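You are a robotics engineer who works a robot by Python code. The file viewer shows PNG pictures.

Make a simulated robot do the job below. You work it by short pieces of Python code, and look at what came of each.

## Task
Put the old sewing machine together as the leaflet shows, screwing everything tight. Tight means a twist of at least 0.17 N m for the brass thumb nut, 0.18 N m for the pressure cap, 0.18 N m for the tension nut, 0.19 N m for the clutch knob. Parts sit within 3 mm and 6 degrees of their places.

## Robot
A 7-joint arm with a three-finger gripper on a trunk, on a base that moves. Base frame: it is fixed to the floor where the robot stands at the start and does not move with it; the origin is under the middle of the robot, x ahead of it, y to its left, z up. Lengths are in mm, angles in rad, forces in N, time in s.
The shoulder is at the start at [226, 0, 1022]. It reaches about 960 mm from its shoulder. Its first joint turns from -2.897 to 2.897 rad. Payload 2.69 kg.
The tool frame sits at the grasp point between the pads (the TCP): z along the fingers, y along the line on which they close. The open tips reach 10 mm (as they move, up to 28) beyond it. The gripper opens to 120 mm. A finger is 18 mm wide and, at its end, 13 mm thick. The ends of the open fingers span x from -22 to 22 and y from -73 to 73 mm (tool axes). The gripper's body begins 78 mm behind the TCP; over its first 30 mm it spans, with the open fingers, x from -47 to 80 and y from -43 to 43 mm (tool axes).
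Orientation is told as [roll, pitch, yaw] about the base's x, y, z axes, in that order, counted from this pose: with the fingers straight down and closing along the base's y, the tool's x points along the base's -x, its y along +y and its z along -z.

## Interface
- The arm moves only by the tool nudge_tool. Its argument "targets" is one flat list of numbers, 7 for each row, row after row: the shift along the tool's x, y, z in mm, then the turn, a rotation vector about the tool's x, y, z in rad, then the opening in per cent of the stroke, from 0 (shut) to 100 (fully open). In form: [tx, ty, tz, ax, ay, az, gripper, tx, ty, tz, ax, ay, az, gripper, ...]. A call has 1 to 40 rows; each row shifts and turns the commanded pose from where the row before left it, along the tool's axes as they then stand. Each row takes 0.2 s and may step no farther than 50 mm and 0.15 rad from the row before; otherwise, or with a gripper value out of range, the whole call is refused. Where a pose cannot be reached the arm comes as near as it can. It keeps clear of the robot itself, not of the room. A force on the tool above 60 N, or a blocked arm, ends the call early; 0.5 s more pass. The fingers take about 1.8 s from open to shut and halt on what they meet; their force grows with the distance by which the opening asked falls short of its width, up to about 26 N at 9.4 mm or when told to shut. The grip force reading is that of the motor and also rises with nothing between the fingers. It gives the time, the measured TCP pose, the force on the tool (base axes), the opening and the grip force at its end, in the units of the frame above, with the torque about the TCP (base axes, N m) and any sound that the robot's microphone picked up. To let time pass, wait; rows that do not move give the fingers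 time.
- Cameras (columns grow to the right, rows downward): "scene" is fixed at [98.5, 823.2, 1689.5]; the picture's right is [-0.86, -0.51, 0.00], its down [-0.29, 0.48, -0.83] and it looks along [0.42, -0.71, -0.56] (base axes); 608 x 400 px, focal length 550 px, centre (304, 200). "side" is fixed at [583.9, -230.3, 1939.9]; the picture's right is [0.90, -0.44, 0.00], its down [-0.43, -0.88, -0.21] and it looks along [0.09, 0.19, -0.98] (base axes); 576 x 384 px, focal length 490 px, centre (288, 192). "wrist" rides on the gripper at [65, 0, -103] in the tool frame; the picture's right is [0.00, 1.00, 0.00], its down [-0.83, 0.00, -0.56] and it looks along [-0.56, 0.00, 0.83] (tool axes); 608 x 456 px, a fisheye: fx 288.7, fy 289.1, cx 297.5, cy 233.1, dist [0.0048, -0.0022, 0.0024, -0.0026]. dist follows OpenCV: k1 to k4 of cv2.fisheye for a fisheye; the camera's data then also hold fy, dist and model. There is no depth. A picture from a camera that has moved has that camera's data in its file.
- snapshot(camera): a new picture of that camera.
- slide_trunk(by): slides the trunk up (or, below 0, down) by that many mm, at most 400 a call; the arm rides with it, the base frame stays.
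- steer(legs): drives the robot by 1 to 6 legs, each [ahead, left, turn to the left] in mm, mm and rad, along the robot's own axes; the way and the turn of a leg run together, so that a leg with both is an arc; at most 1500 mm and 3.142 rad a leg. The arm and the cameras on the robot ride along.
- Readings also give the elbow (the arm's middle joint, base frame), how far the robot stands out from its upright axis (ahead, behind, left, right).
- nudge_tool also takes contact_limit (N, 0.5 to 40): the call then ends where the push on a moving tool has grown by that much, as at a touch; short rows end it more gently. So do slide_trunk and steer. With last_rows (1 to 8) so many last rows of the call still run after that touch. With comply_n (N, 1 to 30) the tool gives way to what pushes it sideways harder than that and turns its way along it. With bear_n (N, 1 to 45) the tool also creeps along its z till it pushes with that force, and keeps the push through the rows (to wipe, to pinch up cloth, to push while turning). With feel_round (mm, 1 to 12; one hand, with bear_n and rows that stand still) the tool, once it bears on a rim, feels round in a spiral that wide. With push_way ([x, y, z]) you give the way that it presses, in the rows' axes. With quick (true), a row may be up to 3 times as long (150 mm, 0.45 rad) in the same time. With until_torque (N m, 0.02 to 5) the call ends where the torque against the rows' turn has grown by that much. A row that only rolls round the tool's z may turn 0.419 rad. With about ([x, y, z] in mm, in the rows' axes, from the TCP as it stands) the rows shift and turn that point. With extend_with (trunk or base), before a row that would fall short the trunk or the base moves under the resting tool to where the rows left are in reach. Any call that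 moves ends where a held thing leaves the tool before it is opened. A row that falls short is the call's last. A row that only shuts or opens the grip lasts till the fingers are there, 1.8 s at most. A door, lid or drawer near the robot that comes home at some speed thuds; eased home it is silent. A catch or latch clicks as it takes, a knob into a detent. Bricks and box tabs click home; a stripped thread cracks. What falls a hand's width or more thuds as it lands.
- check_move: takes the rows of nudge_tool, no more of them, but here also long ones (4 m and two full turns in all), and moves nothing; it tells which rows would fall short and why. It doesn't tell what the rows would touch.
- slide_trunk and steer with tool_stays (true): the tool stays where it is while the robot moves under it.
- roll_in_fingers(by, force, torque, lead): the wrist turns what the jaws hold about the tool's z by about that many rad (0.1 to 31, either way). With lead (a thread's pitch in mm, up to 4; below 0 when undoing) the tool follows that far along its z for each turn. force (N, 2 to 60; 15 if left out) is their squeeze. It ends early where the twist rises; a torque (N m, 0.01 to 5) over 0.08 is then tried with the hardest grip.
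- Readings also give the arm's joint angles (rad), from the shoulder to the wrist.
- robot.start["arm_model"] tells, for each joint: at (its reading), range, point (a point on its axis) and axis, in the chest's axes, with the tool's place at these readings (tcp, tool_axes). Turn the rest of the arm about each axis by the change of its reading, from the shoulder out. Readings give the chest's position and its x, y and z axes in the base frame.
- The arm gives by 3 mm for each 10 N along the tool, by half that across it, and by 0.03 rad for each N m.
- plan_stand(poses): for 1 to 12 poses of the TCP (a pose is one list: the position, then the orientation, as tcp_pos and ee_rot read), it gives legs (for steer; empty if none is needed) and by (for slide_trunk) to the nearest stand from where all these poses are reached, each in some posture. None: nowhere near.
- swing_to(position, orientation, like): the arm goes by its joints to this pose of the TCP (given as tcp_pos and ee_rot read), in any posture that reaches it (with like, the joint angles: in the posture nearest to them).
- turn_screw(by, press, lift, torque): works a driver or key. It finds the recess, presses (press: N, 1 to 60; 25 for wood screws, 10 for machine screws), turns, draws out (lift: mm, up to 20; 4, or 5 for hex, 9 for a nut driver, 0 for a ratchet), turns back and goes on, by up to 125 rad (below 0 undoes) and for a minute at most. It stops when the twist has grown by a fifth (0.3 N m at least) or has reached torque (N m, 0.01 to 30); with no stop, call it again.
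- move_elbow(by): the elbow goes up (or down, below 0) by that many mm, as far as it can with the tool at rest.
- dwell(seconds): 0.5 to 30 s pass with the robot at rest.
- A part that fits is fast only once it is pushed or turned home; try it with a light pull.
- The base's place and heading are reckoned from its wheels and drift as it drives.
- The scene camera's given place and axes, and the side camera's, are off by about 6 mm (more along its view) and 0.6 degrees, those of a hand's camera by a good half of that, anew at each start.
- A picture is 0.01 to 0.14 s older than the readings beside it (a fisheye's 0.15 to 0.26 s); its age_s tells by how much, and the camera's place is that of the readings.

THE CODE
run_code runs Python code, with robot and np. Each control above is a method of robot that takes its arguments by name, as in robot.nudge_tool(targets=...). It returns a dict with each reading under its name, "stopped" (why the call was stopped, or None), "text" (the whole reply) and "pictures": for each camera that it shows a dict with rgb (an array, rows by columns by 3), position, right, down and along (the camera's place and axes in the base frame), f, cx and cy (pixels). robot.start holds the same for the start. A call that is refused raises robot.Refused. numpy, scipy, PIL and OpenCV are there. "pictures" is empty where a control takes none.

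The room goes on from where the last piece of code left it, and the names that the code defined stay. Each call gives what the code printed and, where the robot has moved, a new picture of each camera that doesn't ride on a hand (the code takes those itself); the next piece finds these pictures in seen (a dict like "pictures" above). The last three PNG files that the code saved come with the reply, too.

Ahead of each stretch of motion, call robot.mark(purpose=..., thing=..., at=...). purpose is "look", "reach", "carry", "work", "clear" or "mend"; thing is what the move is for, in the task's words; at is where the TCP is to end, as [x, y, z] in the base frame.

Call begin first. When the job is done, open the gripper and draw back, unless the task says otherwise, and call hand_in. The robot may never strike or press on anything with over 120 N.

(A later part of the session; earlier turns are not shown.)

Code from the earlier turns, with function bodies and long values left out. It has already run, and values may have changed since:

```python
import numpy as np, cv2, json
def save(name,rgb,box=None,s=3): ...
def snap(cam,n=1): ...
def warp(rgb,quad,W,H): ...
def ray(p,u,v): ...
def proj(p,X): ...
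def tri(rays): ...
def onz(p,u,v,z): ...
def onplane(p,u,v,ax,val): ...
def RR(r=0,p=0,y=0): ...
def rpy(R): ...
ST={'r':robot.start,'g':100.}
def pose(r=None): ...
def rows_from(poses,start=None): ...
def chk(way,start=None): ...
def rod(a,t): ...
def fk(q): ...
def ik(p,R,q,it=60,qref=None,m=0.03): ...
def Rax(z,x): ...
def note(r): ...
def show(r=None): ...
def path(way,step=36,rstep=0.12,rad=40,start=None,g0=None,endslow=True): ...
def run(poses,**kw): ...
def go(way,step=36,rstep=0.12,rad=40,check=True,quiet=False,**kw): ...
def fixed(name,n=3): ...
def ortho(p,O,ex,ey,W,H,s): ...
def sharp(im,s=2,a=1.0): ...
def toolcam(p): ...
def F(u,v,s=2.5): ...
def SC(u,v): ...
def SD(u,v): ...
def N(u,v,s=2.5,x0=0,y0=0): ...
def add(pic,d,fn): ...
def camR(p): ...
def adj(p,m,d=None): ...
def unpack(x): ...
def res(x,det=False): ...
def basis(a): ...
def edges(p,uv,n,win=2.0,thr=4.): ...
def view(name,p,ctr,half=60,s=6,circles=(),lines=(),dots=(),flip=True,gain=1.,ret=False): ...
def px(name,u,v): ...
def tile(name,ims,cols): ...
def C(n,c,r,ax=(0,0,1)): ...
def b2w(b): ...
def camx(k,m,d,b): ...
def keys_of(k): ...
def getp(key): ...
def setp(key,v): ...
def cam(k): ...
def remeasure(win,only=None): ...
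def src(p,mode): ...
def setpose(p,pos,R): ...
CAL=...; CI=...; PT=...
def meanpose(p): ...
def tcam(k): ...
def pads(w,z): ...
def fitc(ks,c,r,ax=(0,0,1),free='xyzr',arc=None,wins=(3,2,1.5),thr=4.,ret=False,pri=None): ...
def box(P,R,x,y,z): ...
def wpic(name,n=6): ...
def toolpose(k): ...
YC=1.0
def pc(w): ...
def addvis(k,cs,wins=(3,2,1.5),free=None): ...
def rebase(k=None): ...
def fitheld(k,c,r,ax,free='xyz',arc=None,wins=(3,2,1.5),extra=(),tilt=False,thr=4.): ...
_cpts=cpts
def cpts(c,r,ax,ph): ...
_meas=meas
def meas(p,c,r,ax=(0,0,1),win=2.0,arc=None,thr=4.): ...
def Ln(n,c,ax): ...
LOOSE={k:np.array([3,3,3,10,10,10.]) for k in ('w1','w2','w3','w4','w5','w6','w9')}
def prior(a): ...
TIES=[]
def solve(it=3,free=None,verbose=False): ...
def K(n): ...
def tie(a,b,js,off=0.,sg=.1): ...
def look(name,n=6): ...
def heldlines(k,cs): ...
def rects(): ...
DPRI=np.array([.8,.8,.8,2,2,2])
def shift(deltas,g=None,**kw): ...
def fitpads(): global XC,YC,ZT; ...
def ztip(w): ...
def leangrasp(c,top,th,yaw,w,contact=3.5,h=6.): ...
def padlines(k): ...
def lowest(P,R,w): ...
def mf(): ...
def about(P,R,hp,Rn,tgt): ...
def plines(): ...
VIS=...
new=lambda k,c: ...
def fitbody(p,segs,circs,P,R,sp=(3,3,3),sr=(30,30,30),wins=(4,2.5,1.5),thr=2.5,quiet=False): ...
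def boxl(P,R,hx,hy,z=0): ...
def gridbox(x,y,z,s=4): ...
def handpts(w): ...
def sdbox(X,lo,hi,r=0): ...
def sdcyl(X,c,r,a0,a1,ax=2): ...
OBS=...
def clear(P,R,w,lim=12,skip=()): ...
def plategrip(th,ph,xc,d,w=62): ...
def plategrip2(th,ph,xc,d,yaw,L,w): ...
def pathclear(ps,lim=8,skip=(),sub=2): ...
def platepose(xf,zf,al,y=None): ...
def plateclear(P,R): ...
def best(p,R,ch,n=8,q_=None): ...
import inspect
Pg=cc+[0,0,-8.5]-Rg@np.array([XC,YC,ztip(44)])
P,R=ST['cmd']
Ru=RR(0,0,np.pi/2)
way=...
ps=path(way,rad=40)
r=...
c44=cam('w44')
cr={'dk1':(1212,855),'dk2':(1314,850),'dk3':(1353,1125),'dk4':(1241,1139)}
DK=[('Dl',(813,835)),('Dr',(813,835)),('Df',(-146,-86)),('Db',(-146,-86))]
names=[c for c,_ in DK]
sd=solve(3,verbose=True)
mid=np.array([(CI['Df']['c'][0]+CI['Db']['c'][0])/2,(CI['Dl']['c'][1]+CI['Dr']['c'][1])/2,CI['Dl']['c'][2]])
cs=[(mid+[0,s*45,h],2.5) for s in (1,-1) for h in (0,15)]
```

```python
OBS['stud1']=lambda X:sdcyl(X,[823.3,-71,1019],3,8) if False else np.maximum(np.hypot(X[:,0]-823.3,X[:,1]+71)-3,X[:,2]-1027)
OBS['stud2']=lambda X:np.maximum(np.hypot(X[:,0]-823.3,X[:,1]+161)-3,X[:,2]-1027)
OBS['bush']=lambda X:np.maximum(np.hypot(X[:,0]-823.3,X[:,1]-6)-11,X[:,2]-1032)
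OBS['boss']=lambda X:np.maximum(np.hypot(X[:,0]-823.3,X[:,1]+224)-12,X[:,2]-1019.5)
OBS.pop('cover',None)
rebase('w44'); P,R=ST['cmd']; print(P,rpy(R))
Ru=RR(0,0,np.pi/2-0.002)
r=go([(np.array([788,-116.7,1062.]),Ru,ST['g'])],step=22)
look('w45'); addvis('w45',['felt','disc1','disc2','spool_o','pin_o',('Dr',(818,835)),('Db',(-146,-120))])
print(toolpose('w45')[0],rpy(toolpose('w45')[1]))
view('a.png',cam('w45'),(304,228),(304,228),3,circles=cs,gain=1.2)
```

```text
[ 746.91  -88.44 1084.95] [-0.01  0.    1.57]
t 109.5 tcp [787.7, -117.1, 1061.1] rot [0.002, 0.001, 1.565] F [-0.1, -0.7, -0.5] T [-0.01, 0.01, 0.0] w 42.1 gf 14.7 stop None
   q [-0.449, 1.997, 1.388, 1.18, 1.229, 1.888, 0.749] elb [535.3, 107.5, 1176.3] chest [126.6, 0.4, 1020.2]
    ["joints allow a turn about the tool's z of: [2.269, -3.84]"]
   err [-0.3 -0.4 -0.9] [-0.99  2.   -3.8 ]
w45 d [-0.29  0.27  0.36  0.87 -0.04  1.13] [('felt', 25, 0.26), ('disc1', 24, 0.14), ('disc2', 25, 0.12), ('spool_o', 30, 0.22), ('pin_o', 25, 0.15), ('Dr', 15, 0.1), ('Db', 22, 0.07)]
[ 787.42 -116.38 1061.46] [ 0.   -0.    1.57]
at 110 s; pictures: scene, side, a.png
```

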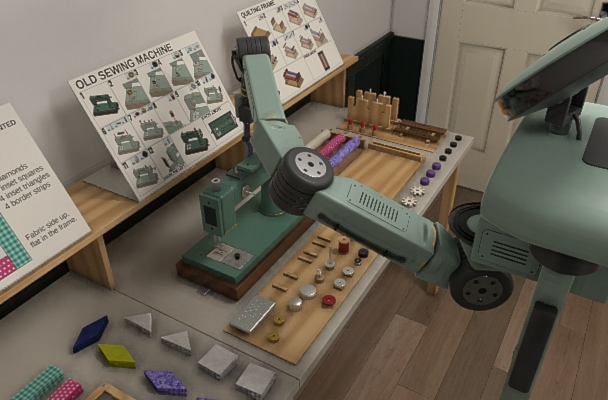

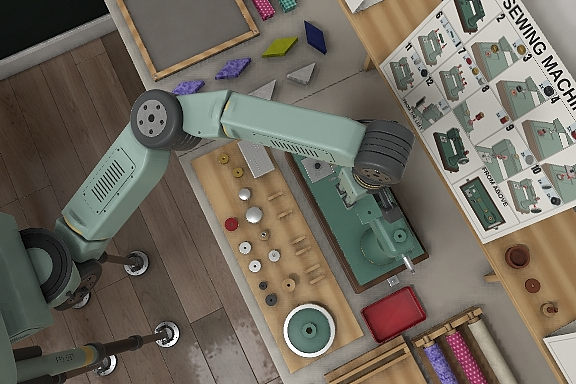

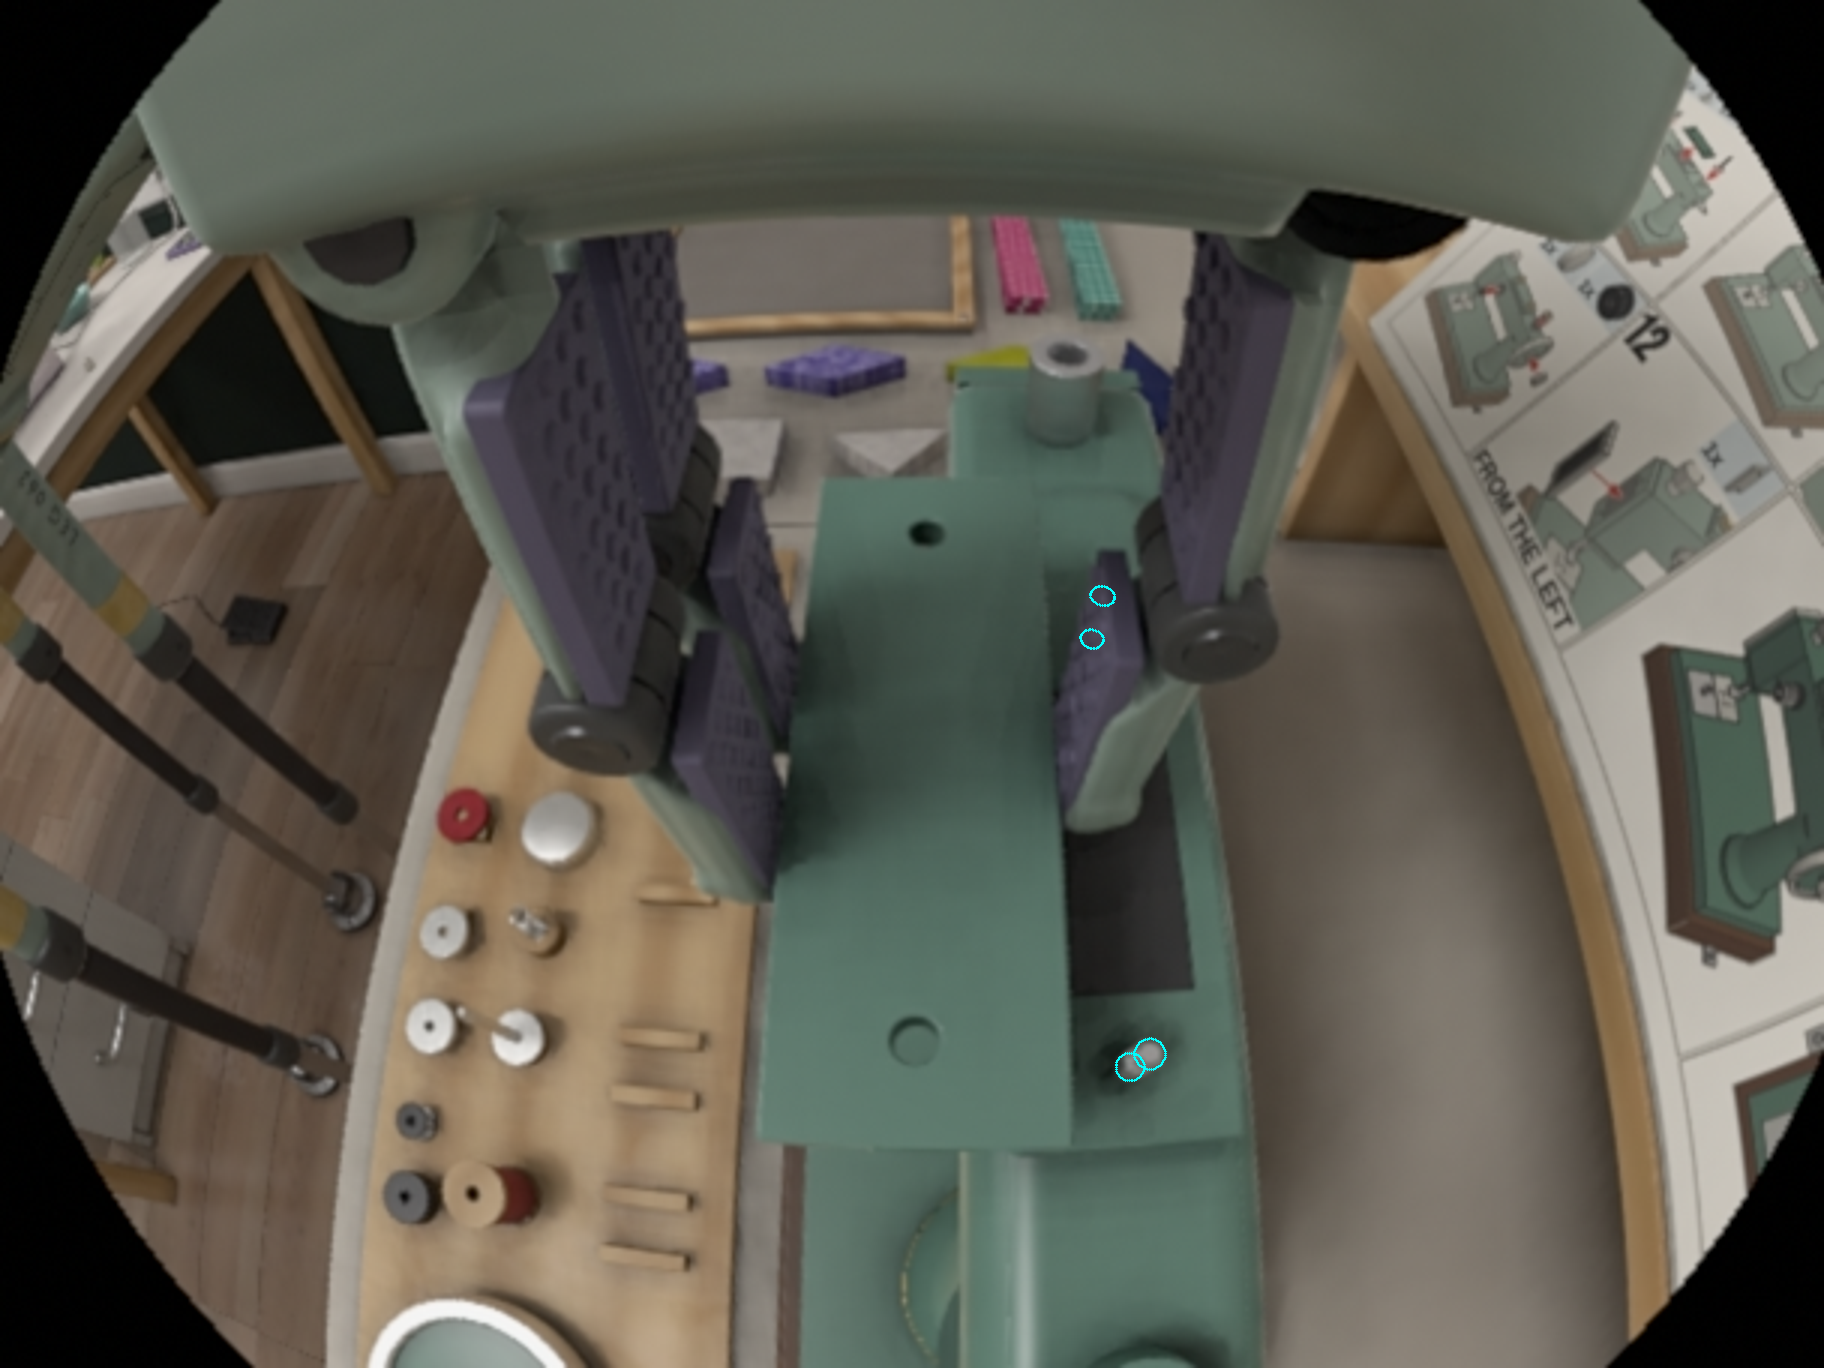

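```python
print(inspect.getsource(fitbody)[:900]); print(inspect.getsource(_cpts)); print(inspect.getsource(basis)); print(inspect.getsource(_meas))
C('st1',mid+[0,45,15],2.6); C('st2',mid+[0,-45,15],2.6); C('bush_o',[823.3,6,1031.5],10); C('bush_i',[823.3,6,1031.5],5)
tie('st1','st2',[0,2,3],0,.08); tie('st1','st2',[1],90,.08); tie('bush_o','bush_i',[0,1,2],0,.05); tie('bush_o','st1',[0],0,.15)
ims=[view('x',cam('w45'),CI['st2']['c'],18,16,circles=[(CI['st2']['c'],2.6)],ret=True),view('x',cam('w45'),CI['bush_o']['c'],18,16,circles=[(CI['bush_o']['c'],10),(CI['bush_o']['c'],5)],ret=True),
 view('x',cam('w44'),CI['st2']['c'],18,16,circles=[(CI['st2']['c'],2.6)],ret=True),view('x',cam('w44'),CI['st1']['c'],18,16,circles=[(CI['st1']['c'],2.6)],ret=True),
 view('x',cam('f41_side'),CI['bush_o']['c'],18,16,circles=[(CI['bush_o']['c'],10),(CI['bush_o']['c'],5)],ret=True),view('x',cam('f41_scene'),CI['bush_o']['c'],18,16,circles=[(CI['bush_o']['c'],10),(CI['bush_o']['c'],5)],ret=True)]
tile('a.png',ims,3)
```

```text
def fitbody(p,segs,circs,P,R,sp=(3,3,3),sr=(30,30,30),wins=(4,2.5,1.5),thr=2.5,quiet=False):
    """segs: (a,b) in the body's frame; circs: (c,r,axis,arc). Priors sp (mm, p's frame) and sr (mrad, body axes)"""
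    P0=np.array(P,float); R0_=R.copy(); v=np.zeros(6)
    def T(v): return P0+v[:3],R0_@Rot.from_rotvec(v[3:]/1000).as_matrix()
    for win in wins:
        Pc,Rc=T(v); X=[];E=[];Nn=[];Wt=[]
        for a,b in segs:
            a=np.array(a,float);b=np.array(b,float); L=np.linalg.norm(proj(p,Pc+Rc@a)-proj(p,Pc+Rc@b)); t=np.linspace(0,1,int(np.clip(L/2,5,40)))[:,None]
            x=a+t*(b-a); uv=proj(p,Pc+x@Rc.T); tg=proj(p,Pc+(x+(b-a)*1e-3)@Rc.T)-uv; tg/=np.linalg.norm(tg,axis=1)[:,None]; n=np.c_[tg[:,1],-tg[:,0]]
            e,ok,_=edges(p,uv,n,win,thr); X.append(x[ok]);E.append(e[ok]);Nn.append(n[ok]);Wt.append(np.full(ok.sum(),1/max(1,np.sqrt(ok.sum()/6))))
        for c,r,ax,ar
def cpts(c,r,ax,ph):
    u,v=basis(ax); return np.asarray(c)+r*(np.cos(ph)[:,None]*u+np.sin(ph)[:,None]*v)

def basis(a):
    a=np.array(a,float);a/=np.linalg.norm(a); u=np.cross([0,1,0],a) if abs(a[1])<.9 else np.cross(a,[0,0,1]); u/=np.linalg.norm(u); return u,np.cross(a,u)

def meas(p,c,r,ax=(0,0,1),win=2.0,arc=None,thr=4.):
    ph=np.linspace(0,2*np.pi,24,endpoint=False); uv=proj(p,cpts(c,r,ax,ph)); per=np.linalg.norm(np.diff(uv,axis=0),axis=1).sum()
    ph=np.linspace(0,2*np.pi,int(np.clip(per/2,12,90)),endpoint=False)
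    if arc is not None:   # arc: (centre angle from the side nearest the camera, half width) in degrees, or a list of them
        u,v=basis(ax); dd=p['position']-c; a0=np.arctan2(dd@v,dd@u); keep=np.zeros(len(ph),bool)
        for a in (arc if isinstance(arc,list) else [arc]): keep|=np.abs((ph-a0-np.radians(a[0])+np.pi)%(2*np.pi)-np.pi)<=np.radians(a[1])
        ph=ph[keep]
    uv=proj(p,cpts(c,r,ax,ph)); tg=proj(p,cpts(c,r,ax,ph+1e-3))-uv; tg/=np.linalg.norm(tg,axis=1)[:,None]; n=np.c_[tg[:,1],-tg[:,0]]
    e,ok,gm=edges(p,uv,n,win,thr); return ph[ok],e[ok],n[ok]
at 110 s; pictures: a.png
```

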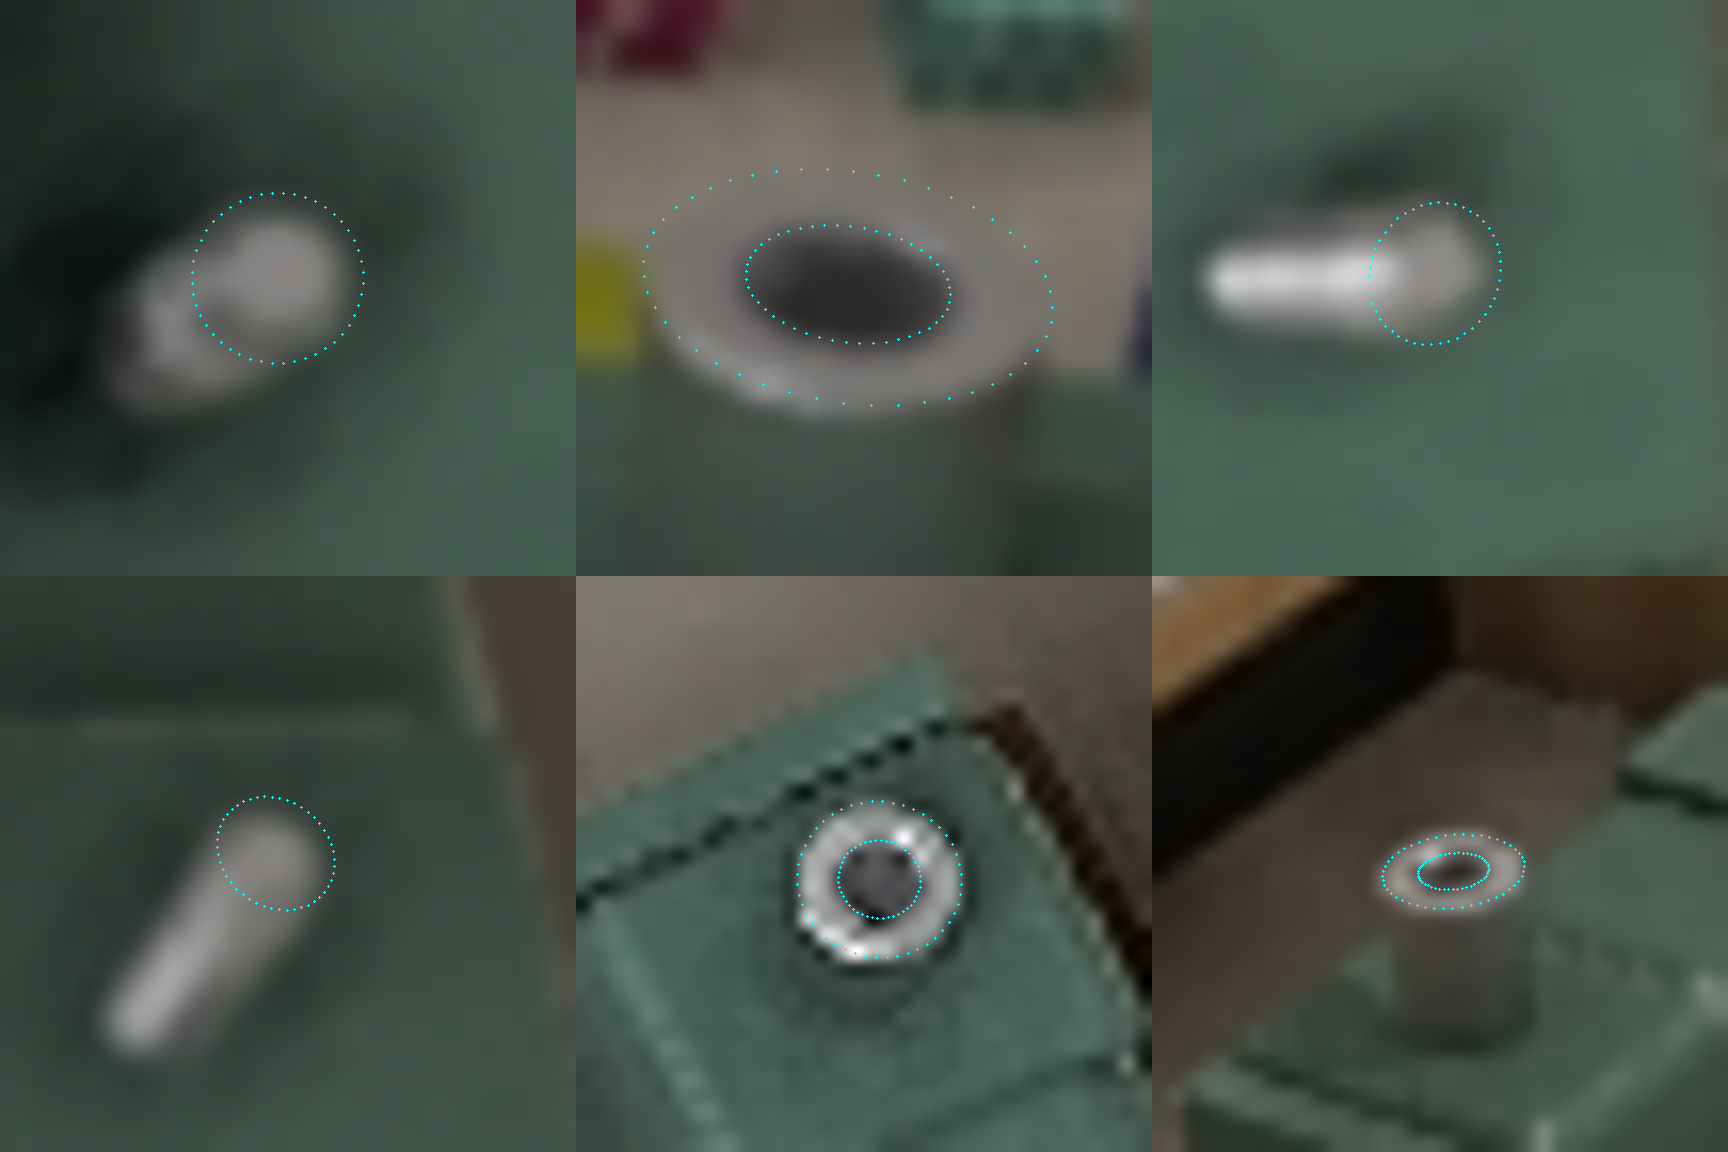

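```python
def addf(k,cs):
    for c in cs:
        c,arc=(c,None) if isinstance(c,str) else c
        VIS[:]=[v for v in VIS if v[:2]!=(k,c)]; VIS.append((k,c,arc))
def refit(names,wins=(2.5,1.5),glob=True):
    for win in wins:
        remeasure(win,lambda kk,c:c in names); solve(2,lambda a:a[0]=='c' and a[1] in names)
    sd=solve(3,verbose=True) if glob else None
    for n in names: print(n,CI[n]['c'],round(CI[n]['r'],2),sd and sd.get(('c',n)))
CI['st1']['r']=CI['st2']['r']=1.9
addf('w45',[('st2',(180,110)),'bush_i',('bush_o',(0,70))]); addf('w44',[('st2',(180,80)),('st1',(180,80))]); addf('f41_side',['bush_o','bush_i']); addf('f41_scene',['bush_o'])
TIES.append(([(('c','st1'),0,1),(('c','Df'),0,-.5),(('c','Db'),0,-.5)],0,.08))
TIES.append(([(('c','st1'),1,.5),(('c','st2'),1,.5),(('c','Dl'),1,-.5),(('c','Dr'),1,-.5)],0,.08))
refit(['st1','st2','bush_o','bush_i','Dl','Dr','Df','Db'])
segs=[((60,-21,0),(60,21,0)),((-60,-21,0),(-60,21,0)),((28,22,0),(58,22,0)),((15,-22,0),(58,-22,0)),((-58,22,0),(-35,22,0))]
circs=[((45,0,0),3.15,(0,0,1),None),((-45,0,0),3.15,(0,0,1),None)]
for k in ('w43','w44','w45'):
    Pc,Rc=fitbody(tcam(k),segs,circs,[XC,0,17.4],np.eye(3),sp=(2,2,.5),sr=(8,8,20)); print(Pc)
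print(toolpose('w45')[0],rpy(toolpose('w45')[1])*1000)
```

```text
[('w19', 'bob_b', 12, 0.61), ('w22', 'Lleft', 26, 0.93), ('w34', 'Nf', 36, 1.17), ('w27', 'bedc', 2, 1.02), ('w31', 'recfl', 2, 1.29)]
st1 [ 823.46  -71.06 1025.72] 2.03 [0.37 0.36 0.87 0.1 ]
st2 [ 823.48 -161.07 1025.71] 1.98 [0.37 0.36 0.87 0.08]
bush_o [ 823.35    5.68 1030.62] 9.86 [0.38 0.41 0.83 0.1 ]
bush_i [ 823.36    5.68 1030.63] 5.13 [0.38 0.41 0.83 0.08]
Dl [   0.    -84.29 1011.62] 0.0 [22.36  0.36  0.83 22.36]
Dr [   0.   -147.82 1011.61] 0.0 [22.36  0.36  0.83 22.36]
Df [ 810.61    0.   1011.62] 0.0 [ 0.37 22.36  0.83 22.36]
Db [ 836.26    0.   1011.62] 0.0 [ 0.37 22.36  0.83 22.36]
  body shift [-0.14 -0.05  0.49] turn mrad [ -3.39 -13.1    3.19] res [(40, -0.03), (35, 0.02), (4, -1.73), (3, 1.75), (0, 0), (22, -0.6), (14, -0.02)]
[-0.94 -0.05 17.89]
  body shift [-0.28 -0.22  1.33] turn mrad [ -0.32 -25.2   -0.55] res [(40, -0.03), (35, -0.22), (29, -1.17), (7, 1.29), (2, -1.5), (17, -0.65), (14, -0.02)]
[-1.08 -0.22 18.73]
  body shift [ 0.05  0.58 -0.56] turn mrad [-5.95  3.52 14.97] res [(39, 0.06), (27, 0.13), (34, 0.56), (40, 0.11), (3, 0.21), (15, 0.33), (14, 0.01)]
[-0.75  0.58 16.84]
[ 787.62 -116.35 1061.06] [   1.48    1.04 1565.46]
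at 110 s; pictures: none, as the robot has not moved
```

```python
ims=[]
for k in ('w43','w44','w45'):
    a=fitheld(k,[-45.9,0,17.4],3.15,(0,0,1),'xy'); b=fitheld(k,[44.3,0.2,17.4],3.15,(0,0,1),'xyr')
    ims+=[view('x',tcam(k),a[0],16,14,circles=[(a[0],3.15)],ret=True,gain=1.3),view('x',tcam(k),b[0],16,14,circles=[(b[0],3.15),(b[0]+[0,0,8],3.15)],ret=True,gain=1.3)]
tile('a.png',[ims[i] for i in (0,2,4,1,3,5)],3)
rect=[[(-60.8,-22,17.4),(59.2,-22,17.4),(59.2,22,17.4),(-60.8,22,17.4),(-60.8,-22,17.4)]]
tile('b.png',[view('x',tcam(k),[5,0,17.4],(65,125),5,lines=rect,ret=True,gain=1.3) for k in ('w43','w44','w45')],3)
```

```text
held [-46.05  -0.19  17.4 ] r 3.15 axis [  0.   0. 100.] n 14 mad 0.10
  held [44.1  0.2 17.4] r 3.36 axis [  0.   0. 100.] n 24 mad 0.08
  held [-46.09  -0.18  17.4 ] r 3.15 axis [  0.   0. 100.] n 14 mad 0.09
  held [44.22  0.18 17.4 ] r 3.46 axis [  0.   0. 100.] n 25 mad 0.08
  held [-46.07  -0.17  17.4 ] r 3.15 axis [  0.   0. 100.] n 14 mad 0.10
  held [44.32  0.22 17.4 ] r 3.53 axis [  0.   0. 100.] n 25 mad 0.11
at 110 s; pictures: a.png, b.png
```

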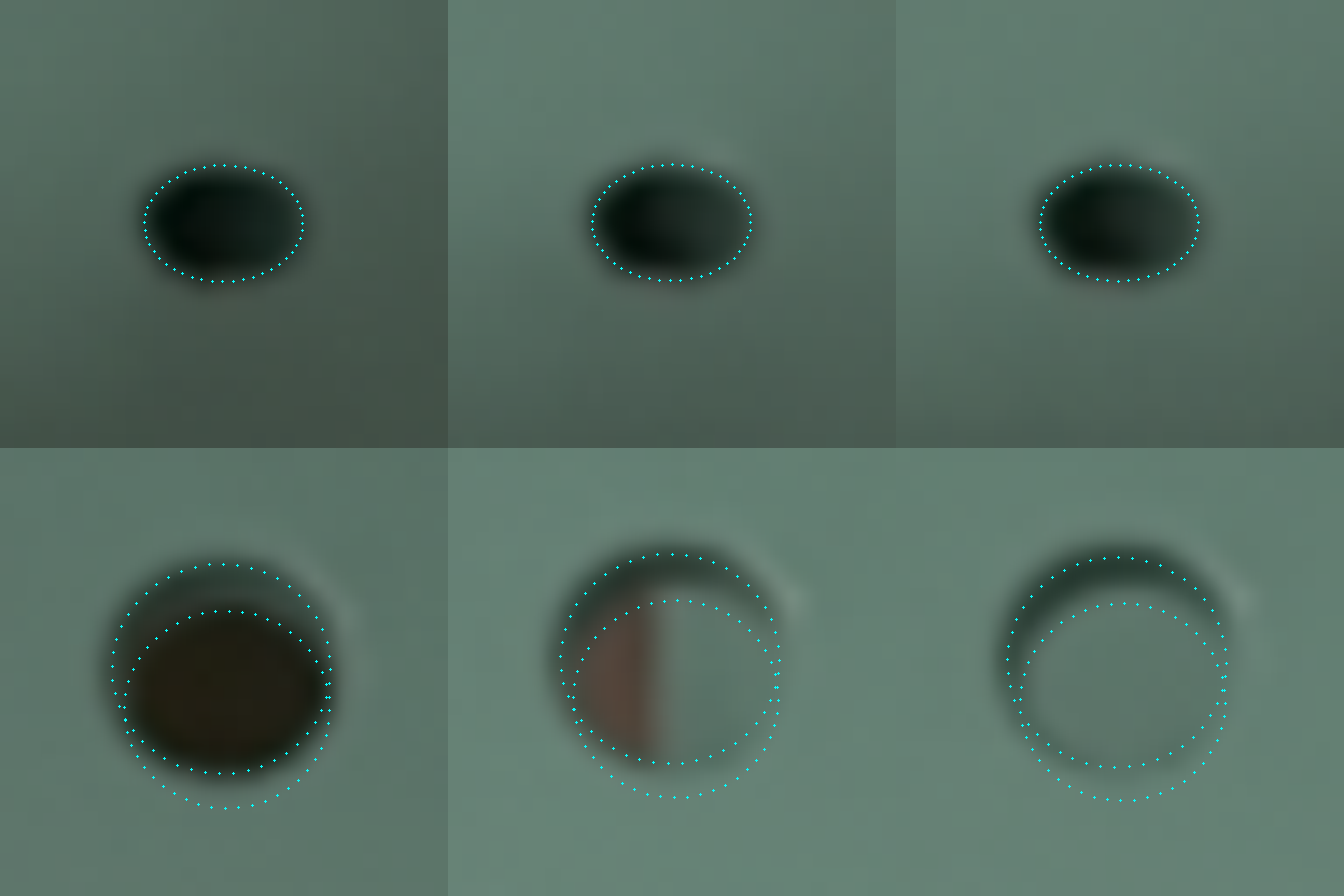

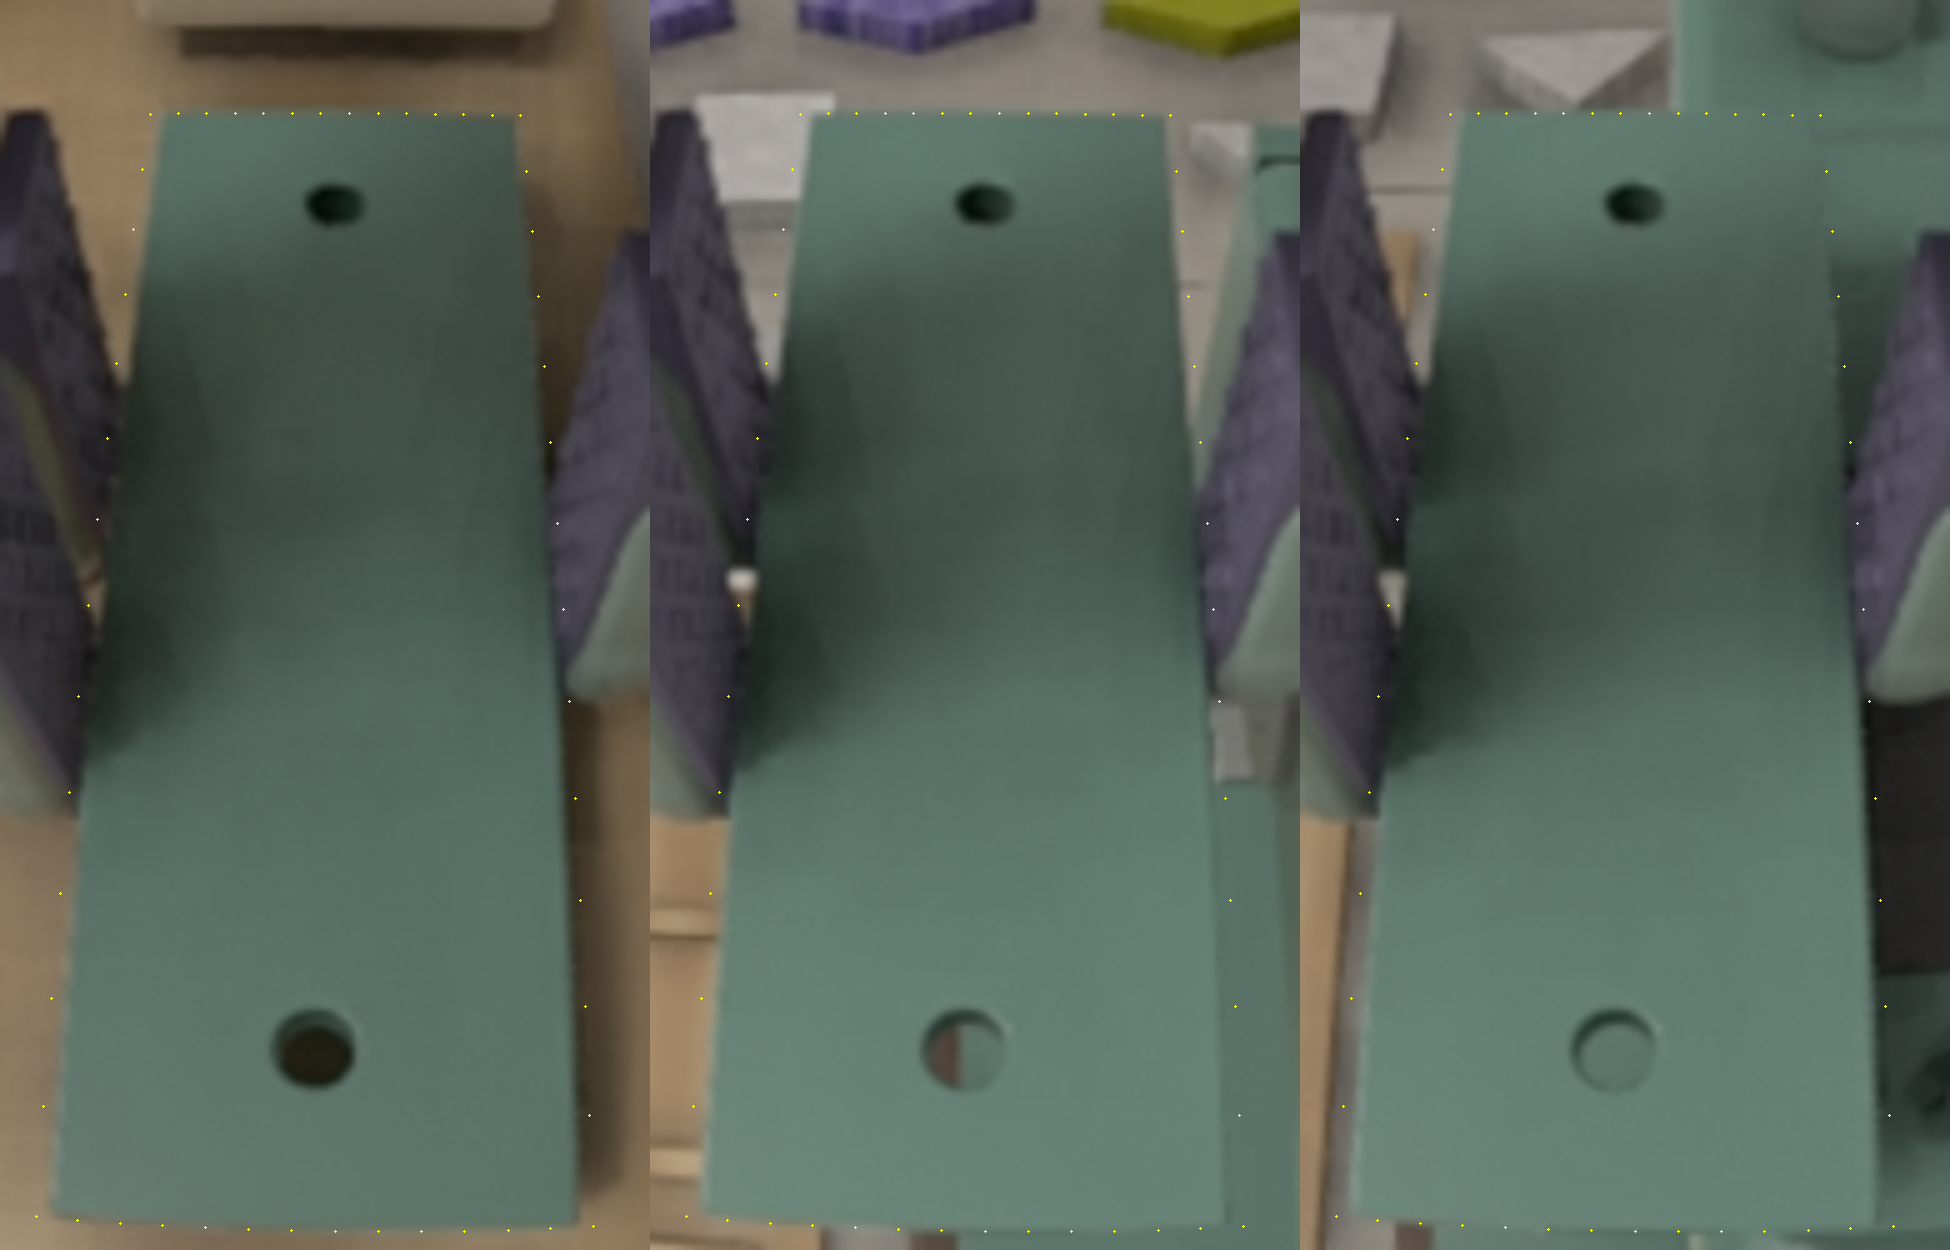

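```python
rebase('w45'); Rt=RR(0,0,np.pi/2+0.0042); mid=(CI['st1']['c']+CI['st2']['c'])/2
HC=np.array([-0.95,0.01,25.4]); Pt=mid+[0,0,4]-Rt@HC; print(Pt)
r=go([(Pt+[-8,0,2.5],Rt,ST['g']),(Pt,Rt,ST['g'])],step=18,rad=8)
look('w46'); addvis('w46',['felt','disc1','disc2','spool_o','pin_o','bush_i',('bush_o',(0,70))])
P,R=toolpose('w46'); print(P-Pt,rpy(R)*1000)
print('holes',P+R@[-46.05,-.18,25.4]-CI['st1']['c'],P+R@[44.15,.2,25.4]-CI['st2']['c'])
view('a.png',cam('w46'),(304,228),(304,228),2,circles=[(CI['bush_o']['c'],10)],gain=1.2)
view('b.png',cam('w46'),CI['st2']['c'],20,16,circles=[(CI['st2']['c'],1.9)],gain=1.2)
```

```text
[ 823.48 -117.01 1055.12]
t 111.2 tcp [823.5, -117.2, 1055.9] rot [0.001, 0.001, 1.576] F [0.6, 0.1, -1.4] T [0.03, 0.01, 0.02] w 42.1 gf 15.0 stop None
   q [-0.349, 1.983, 1.442, 0.988, 1.283, 1.895, 0.853] elb [543.7, 80.1, 1165.4] chest [126.6, 0.4, 1020.2]
    ["joints allow a turn about the tool's z of: [2.094, -3.84]"]
   err [ 0.02 -0.19  0.78] [-1.  1.  1.]
w46 d [ 0.31  0.11 -0.63  0.88  1.72 -1.97] [('felt', 24, 0.17), ('disc1', 23, 0.11), ('disc2', 24, 0.24), ('spool_o', 29, 0.23), ('pin_o', 24, 0.15), ('bush_i', 16, 0.17), ('bush_o', 12, 0.16)]
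[0.39 0.26 0.1 ] [   1.93   -0.28 1573.68]
holes [0.42 0.37 4.11] [0.28 0.17 4.1 ]
at 112 s; pictures: scene, side, a.png, b.png
```

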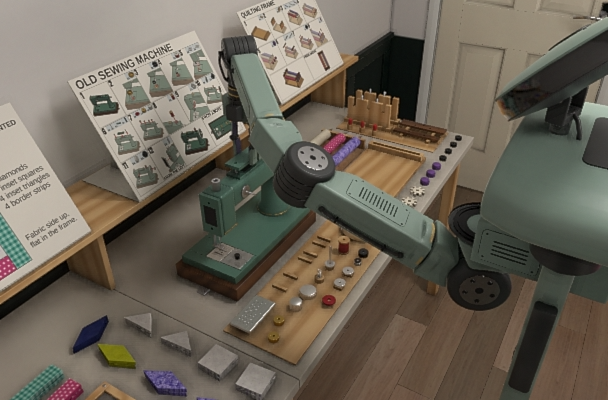

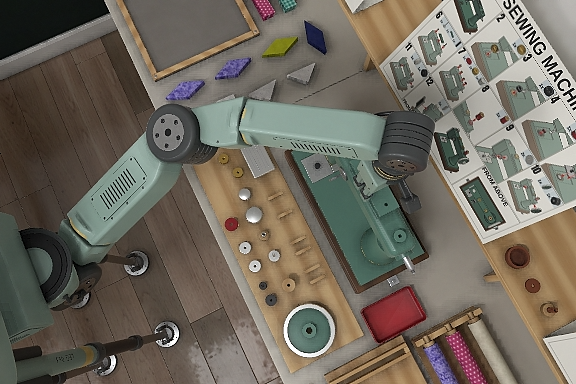

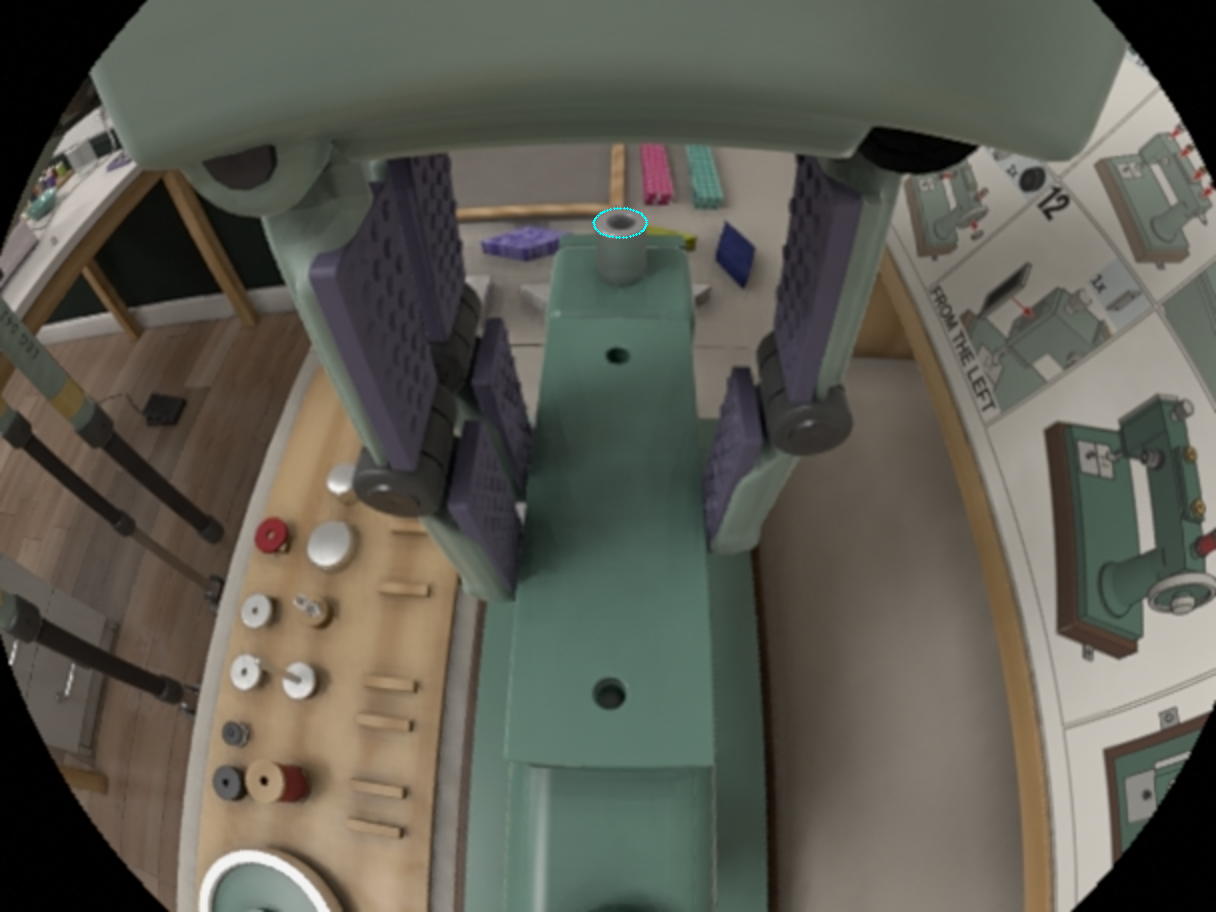

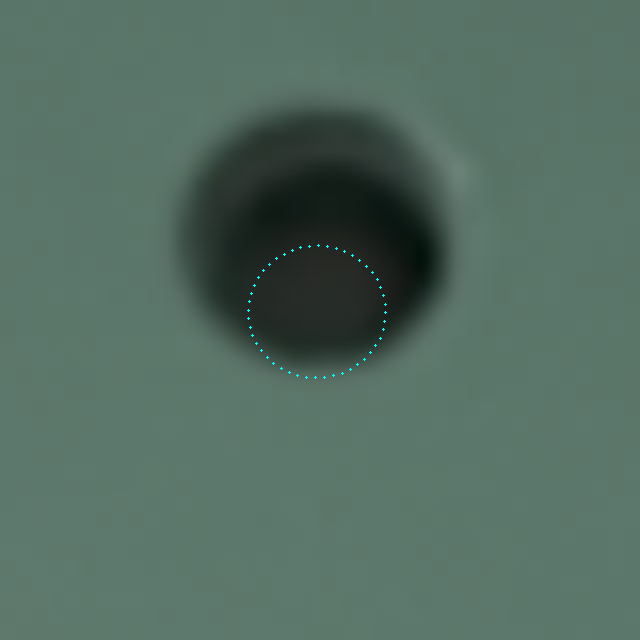

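```python
rebase('w46')
r=shift([(-.3,-.25,-3.5),(0,0,-4),(0,0,-4.5),(0,0,-4),(0,0,-2),(0,0,-1.5),(0,0,-1)],contact_limit=4)
look('w47'); print(mf()); addvis('w47',['felt','disc1','disc2','spool_o','pin_o','bush_i',('bush_o',(0,70))])
P,R=toolpose('w47'); print(P,rpy(R)*1000)
print('holes',P+R@[-46.05,-.18,25.4]-CI['st1']['c'],P+R@[44.15,.2,25.4]-CI['st2']['c'])
view('a.png',cam('w47'),(304,228),(304,228),2,circles=[(CI['bush_o']['c'],10),(CI['st1']['c'],2),(CI['st2']['c'],2)],gain=1.2)
```

```text
t 113.4 tcp [823.5, -117.6, 1037.7] rot [0.002, 0.0, 1.573] F [-1.7, -1.1, 1.4] T [-0.02, 0.02, -0.09] w 42.1 gf 15.4 stop None
   q [-0.37, 1.957, 1.447, 1.04, 1.288, 1.864, 0.833] elb [547.5, 84.7, 1159.1] chest [126.3, 0.4, 1020.3]
    ["joints allow a turn about the tool's z of: [2.094, -3.84]"]
[-1.98 -0.88  1.61]
w47 d [-0.13 -0.29 -0.94 -0.28 -0.06 -0.28] [('felt', 25, 0.18), ('disc1', 23, 0.09), ('disc2', 23, 0.2), ('spool_o', 31, 0.23), ('pin_o', 25, 0.1), ('bush_i', 16, 0.19), ('bush_o', 12, 0.21)]
[ 823.6  -117.43 1036.39] [   3.66    0.67 1572.39]
holes [  0.16  -0.34 -14.77] [ -0.1   -0.54 -14.69]
at 114 s; pictures: scene, side, a.png
```

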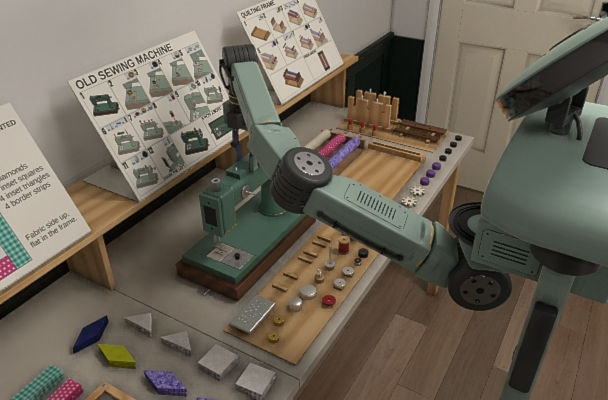

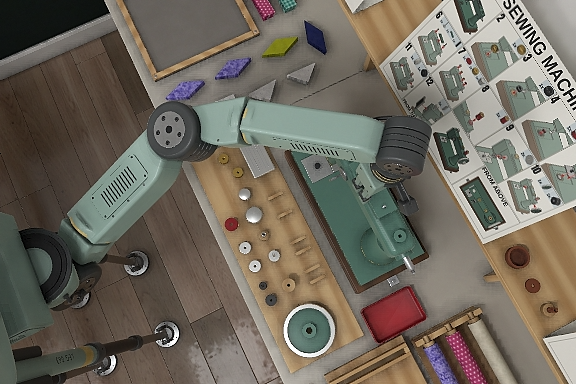

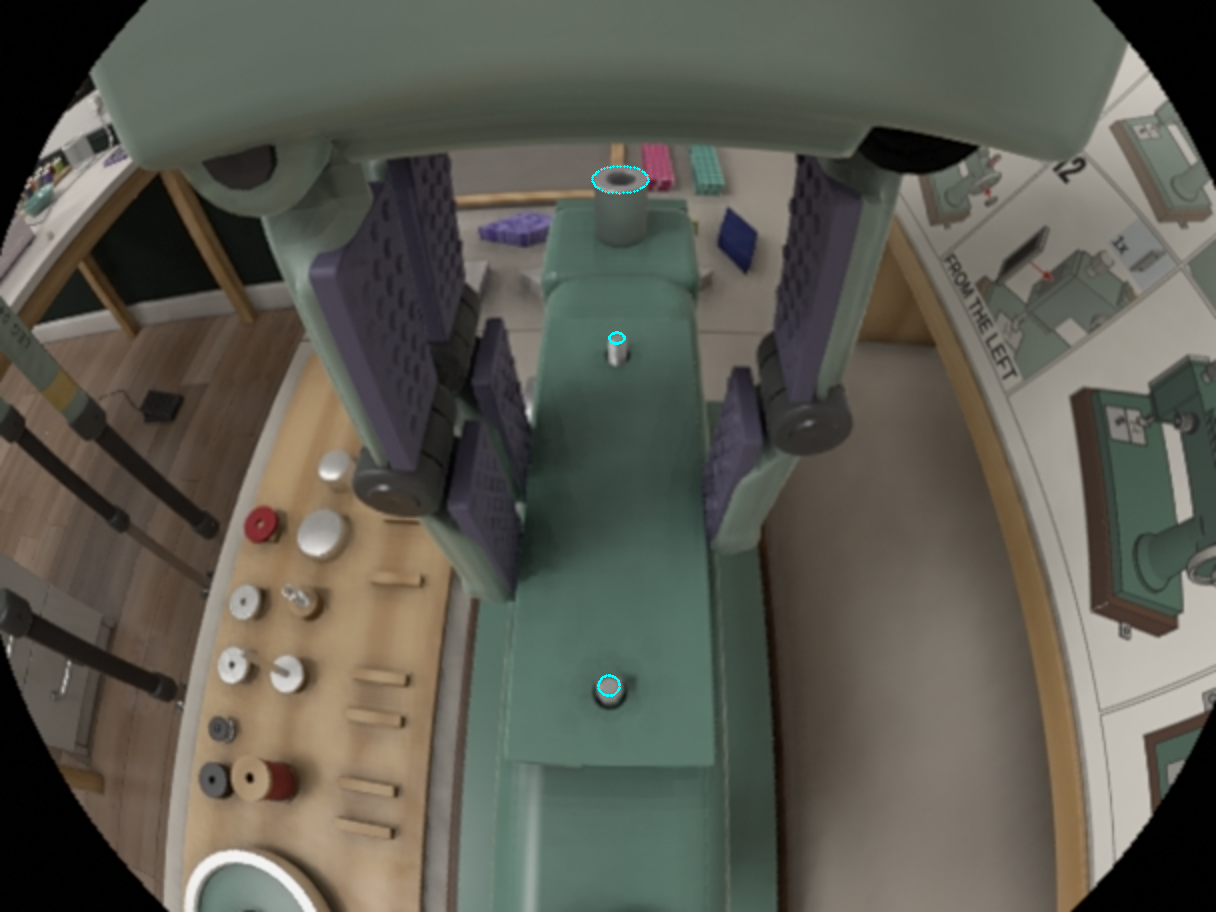

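```python
addvis('w47',[('st1',(180,100)),'st2'])
OBS['tcover']=lambda X:np.maximum(np.maximum(np.abs(X[:,0]-823.5)-21,np.abs(X[:,1]+116)-60),np.maximum(X[:,2]-1019,1005-X[:,2]))
rebase('w47'); P,R=ST['cmd']
sp=PT['pspring'].copy(); print(sp)
Rs=RR(0,0,np.pi/2); Pg=sp+[0,0,-8]-Rs@np.array([6.5+XC,YC,ztip(8)]); print(Pg,ztip(8))
robot.mark(purpose='clear',thing='top cover',at=[float(x) for x in P+[0,0,30]])
r=shift([(0,0,0,pc(54))])
way=[(P+[0,0,32],R,pc(54)),(np.array([735,-98,1068.]),Rs,pc(44)),(np.array([630,-78,930.]),Rs,pc(28)),(Pg+[0,0,24],Rs,pc(24))]
ps=path(way,rad=30); print(pathclear(ps,10))
robot.mark(purpose='reach',thing='pressure spring',at=[float(x) for x in Pg])
r=go(way,rad=30)
look('w48'); addvis('w48',['felt','disc1','disc2','pin_o'])
print(toolpose('w48')[0]-Pg,rpy(toolpose('w48')[1])*1000)
view('a.png',cam('w48'),(304,228),(304,228),3,circles=[(sp,4),(CI['pin_o']['c'],13)],gain=1.2)
```

```text
w47 d [-0.04  0.47 -0.96 -1.82  0.18  0.53] [('felt', 25, 0.15), ('disc1', 23, 0.1), ('disc2', 23, 0.18), ('spool_o', 31, 0.22), ('pin_o', 25, 0.1), ('bush_i', 16, 0.2), ('bush_o', 13, 0.27), ('st1', 7, 0.71), ('st2', 10, 0.66)]
[596.08 -77.94 800.62]
[596.09 -72.24 816.19] 23.57227168692241
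t 114.7 tcp [823.5, -117.0, 1034.0] rot [-0.006, -0.004, 1.582] F [0.7, 0.2, -0.5] T [0.03, -0.03, 0.01] w 53.6 gf 0.1 stop None
   q [-0.374, 1.957, 1.449, 1.051, 1.292, 1.859, 0.819] elb [548.2, 89.6, 1157.1] chest [126.5, 0.4, 1020.2]
    ['mean force: [-0.29, 0.02, 0.43]', "joints allow a turn about the tool's z of: [2.094, -3.84]"]
[(0, (6.4, 'thtip', 'tcover')), (0, (9.6, 'thtip', 'tcover'))]
t 117.8 tcp [595.9, -72.1, 839.8] rot [-0.002, -0.002, 1.576] F [0.7, 0.2, 0.2] T [0.0, -0.02, -0.01] w 25.2 gf 0.0 stop None
   q [-0.934, 1.754, 1.496, 2.229, 1.384, 1.52, 0.269] elb [463.9, 263.8, 1087.5] chest [126.5, 0.4, 1020.2]
    ["joints allow a turn about the tool's z of: [2.618, -3.316]"]
   err [-0.19  0.14 -0.39] [ 2.01 -1.99  5.2 ]
w48 d [-0.35 -1.28 -0.    0.4   0.26  3.16] [('felt', 19, 0.63), ('disc1', 64, 0.26), ('disc2', 71, 0.12), ('pin_o', 73, 0.08)]
[-0.26 -0.76 23.01] [  -1.43   -2.38 1579.45]
at 118 s; pictures: scene, side, a.png
```

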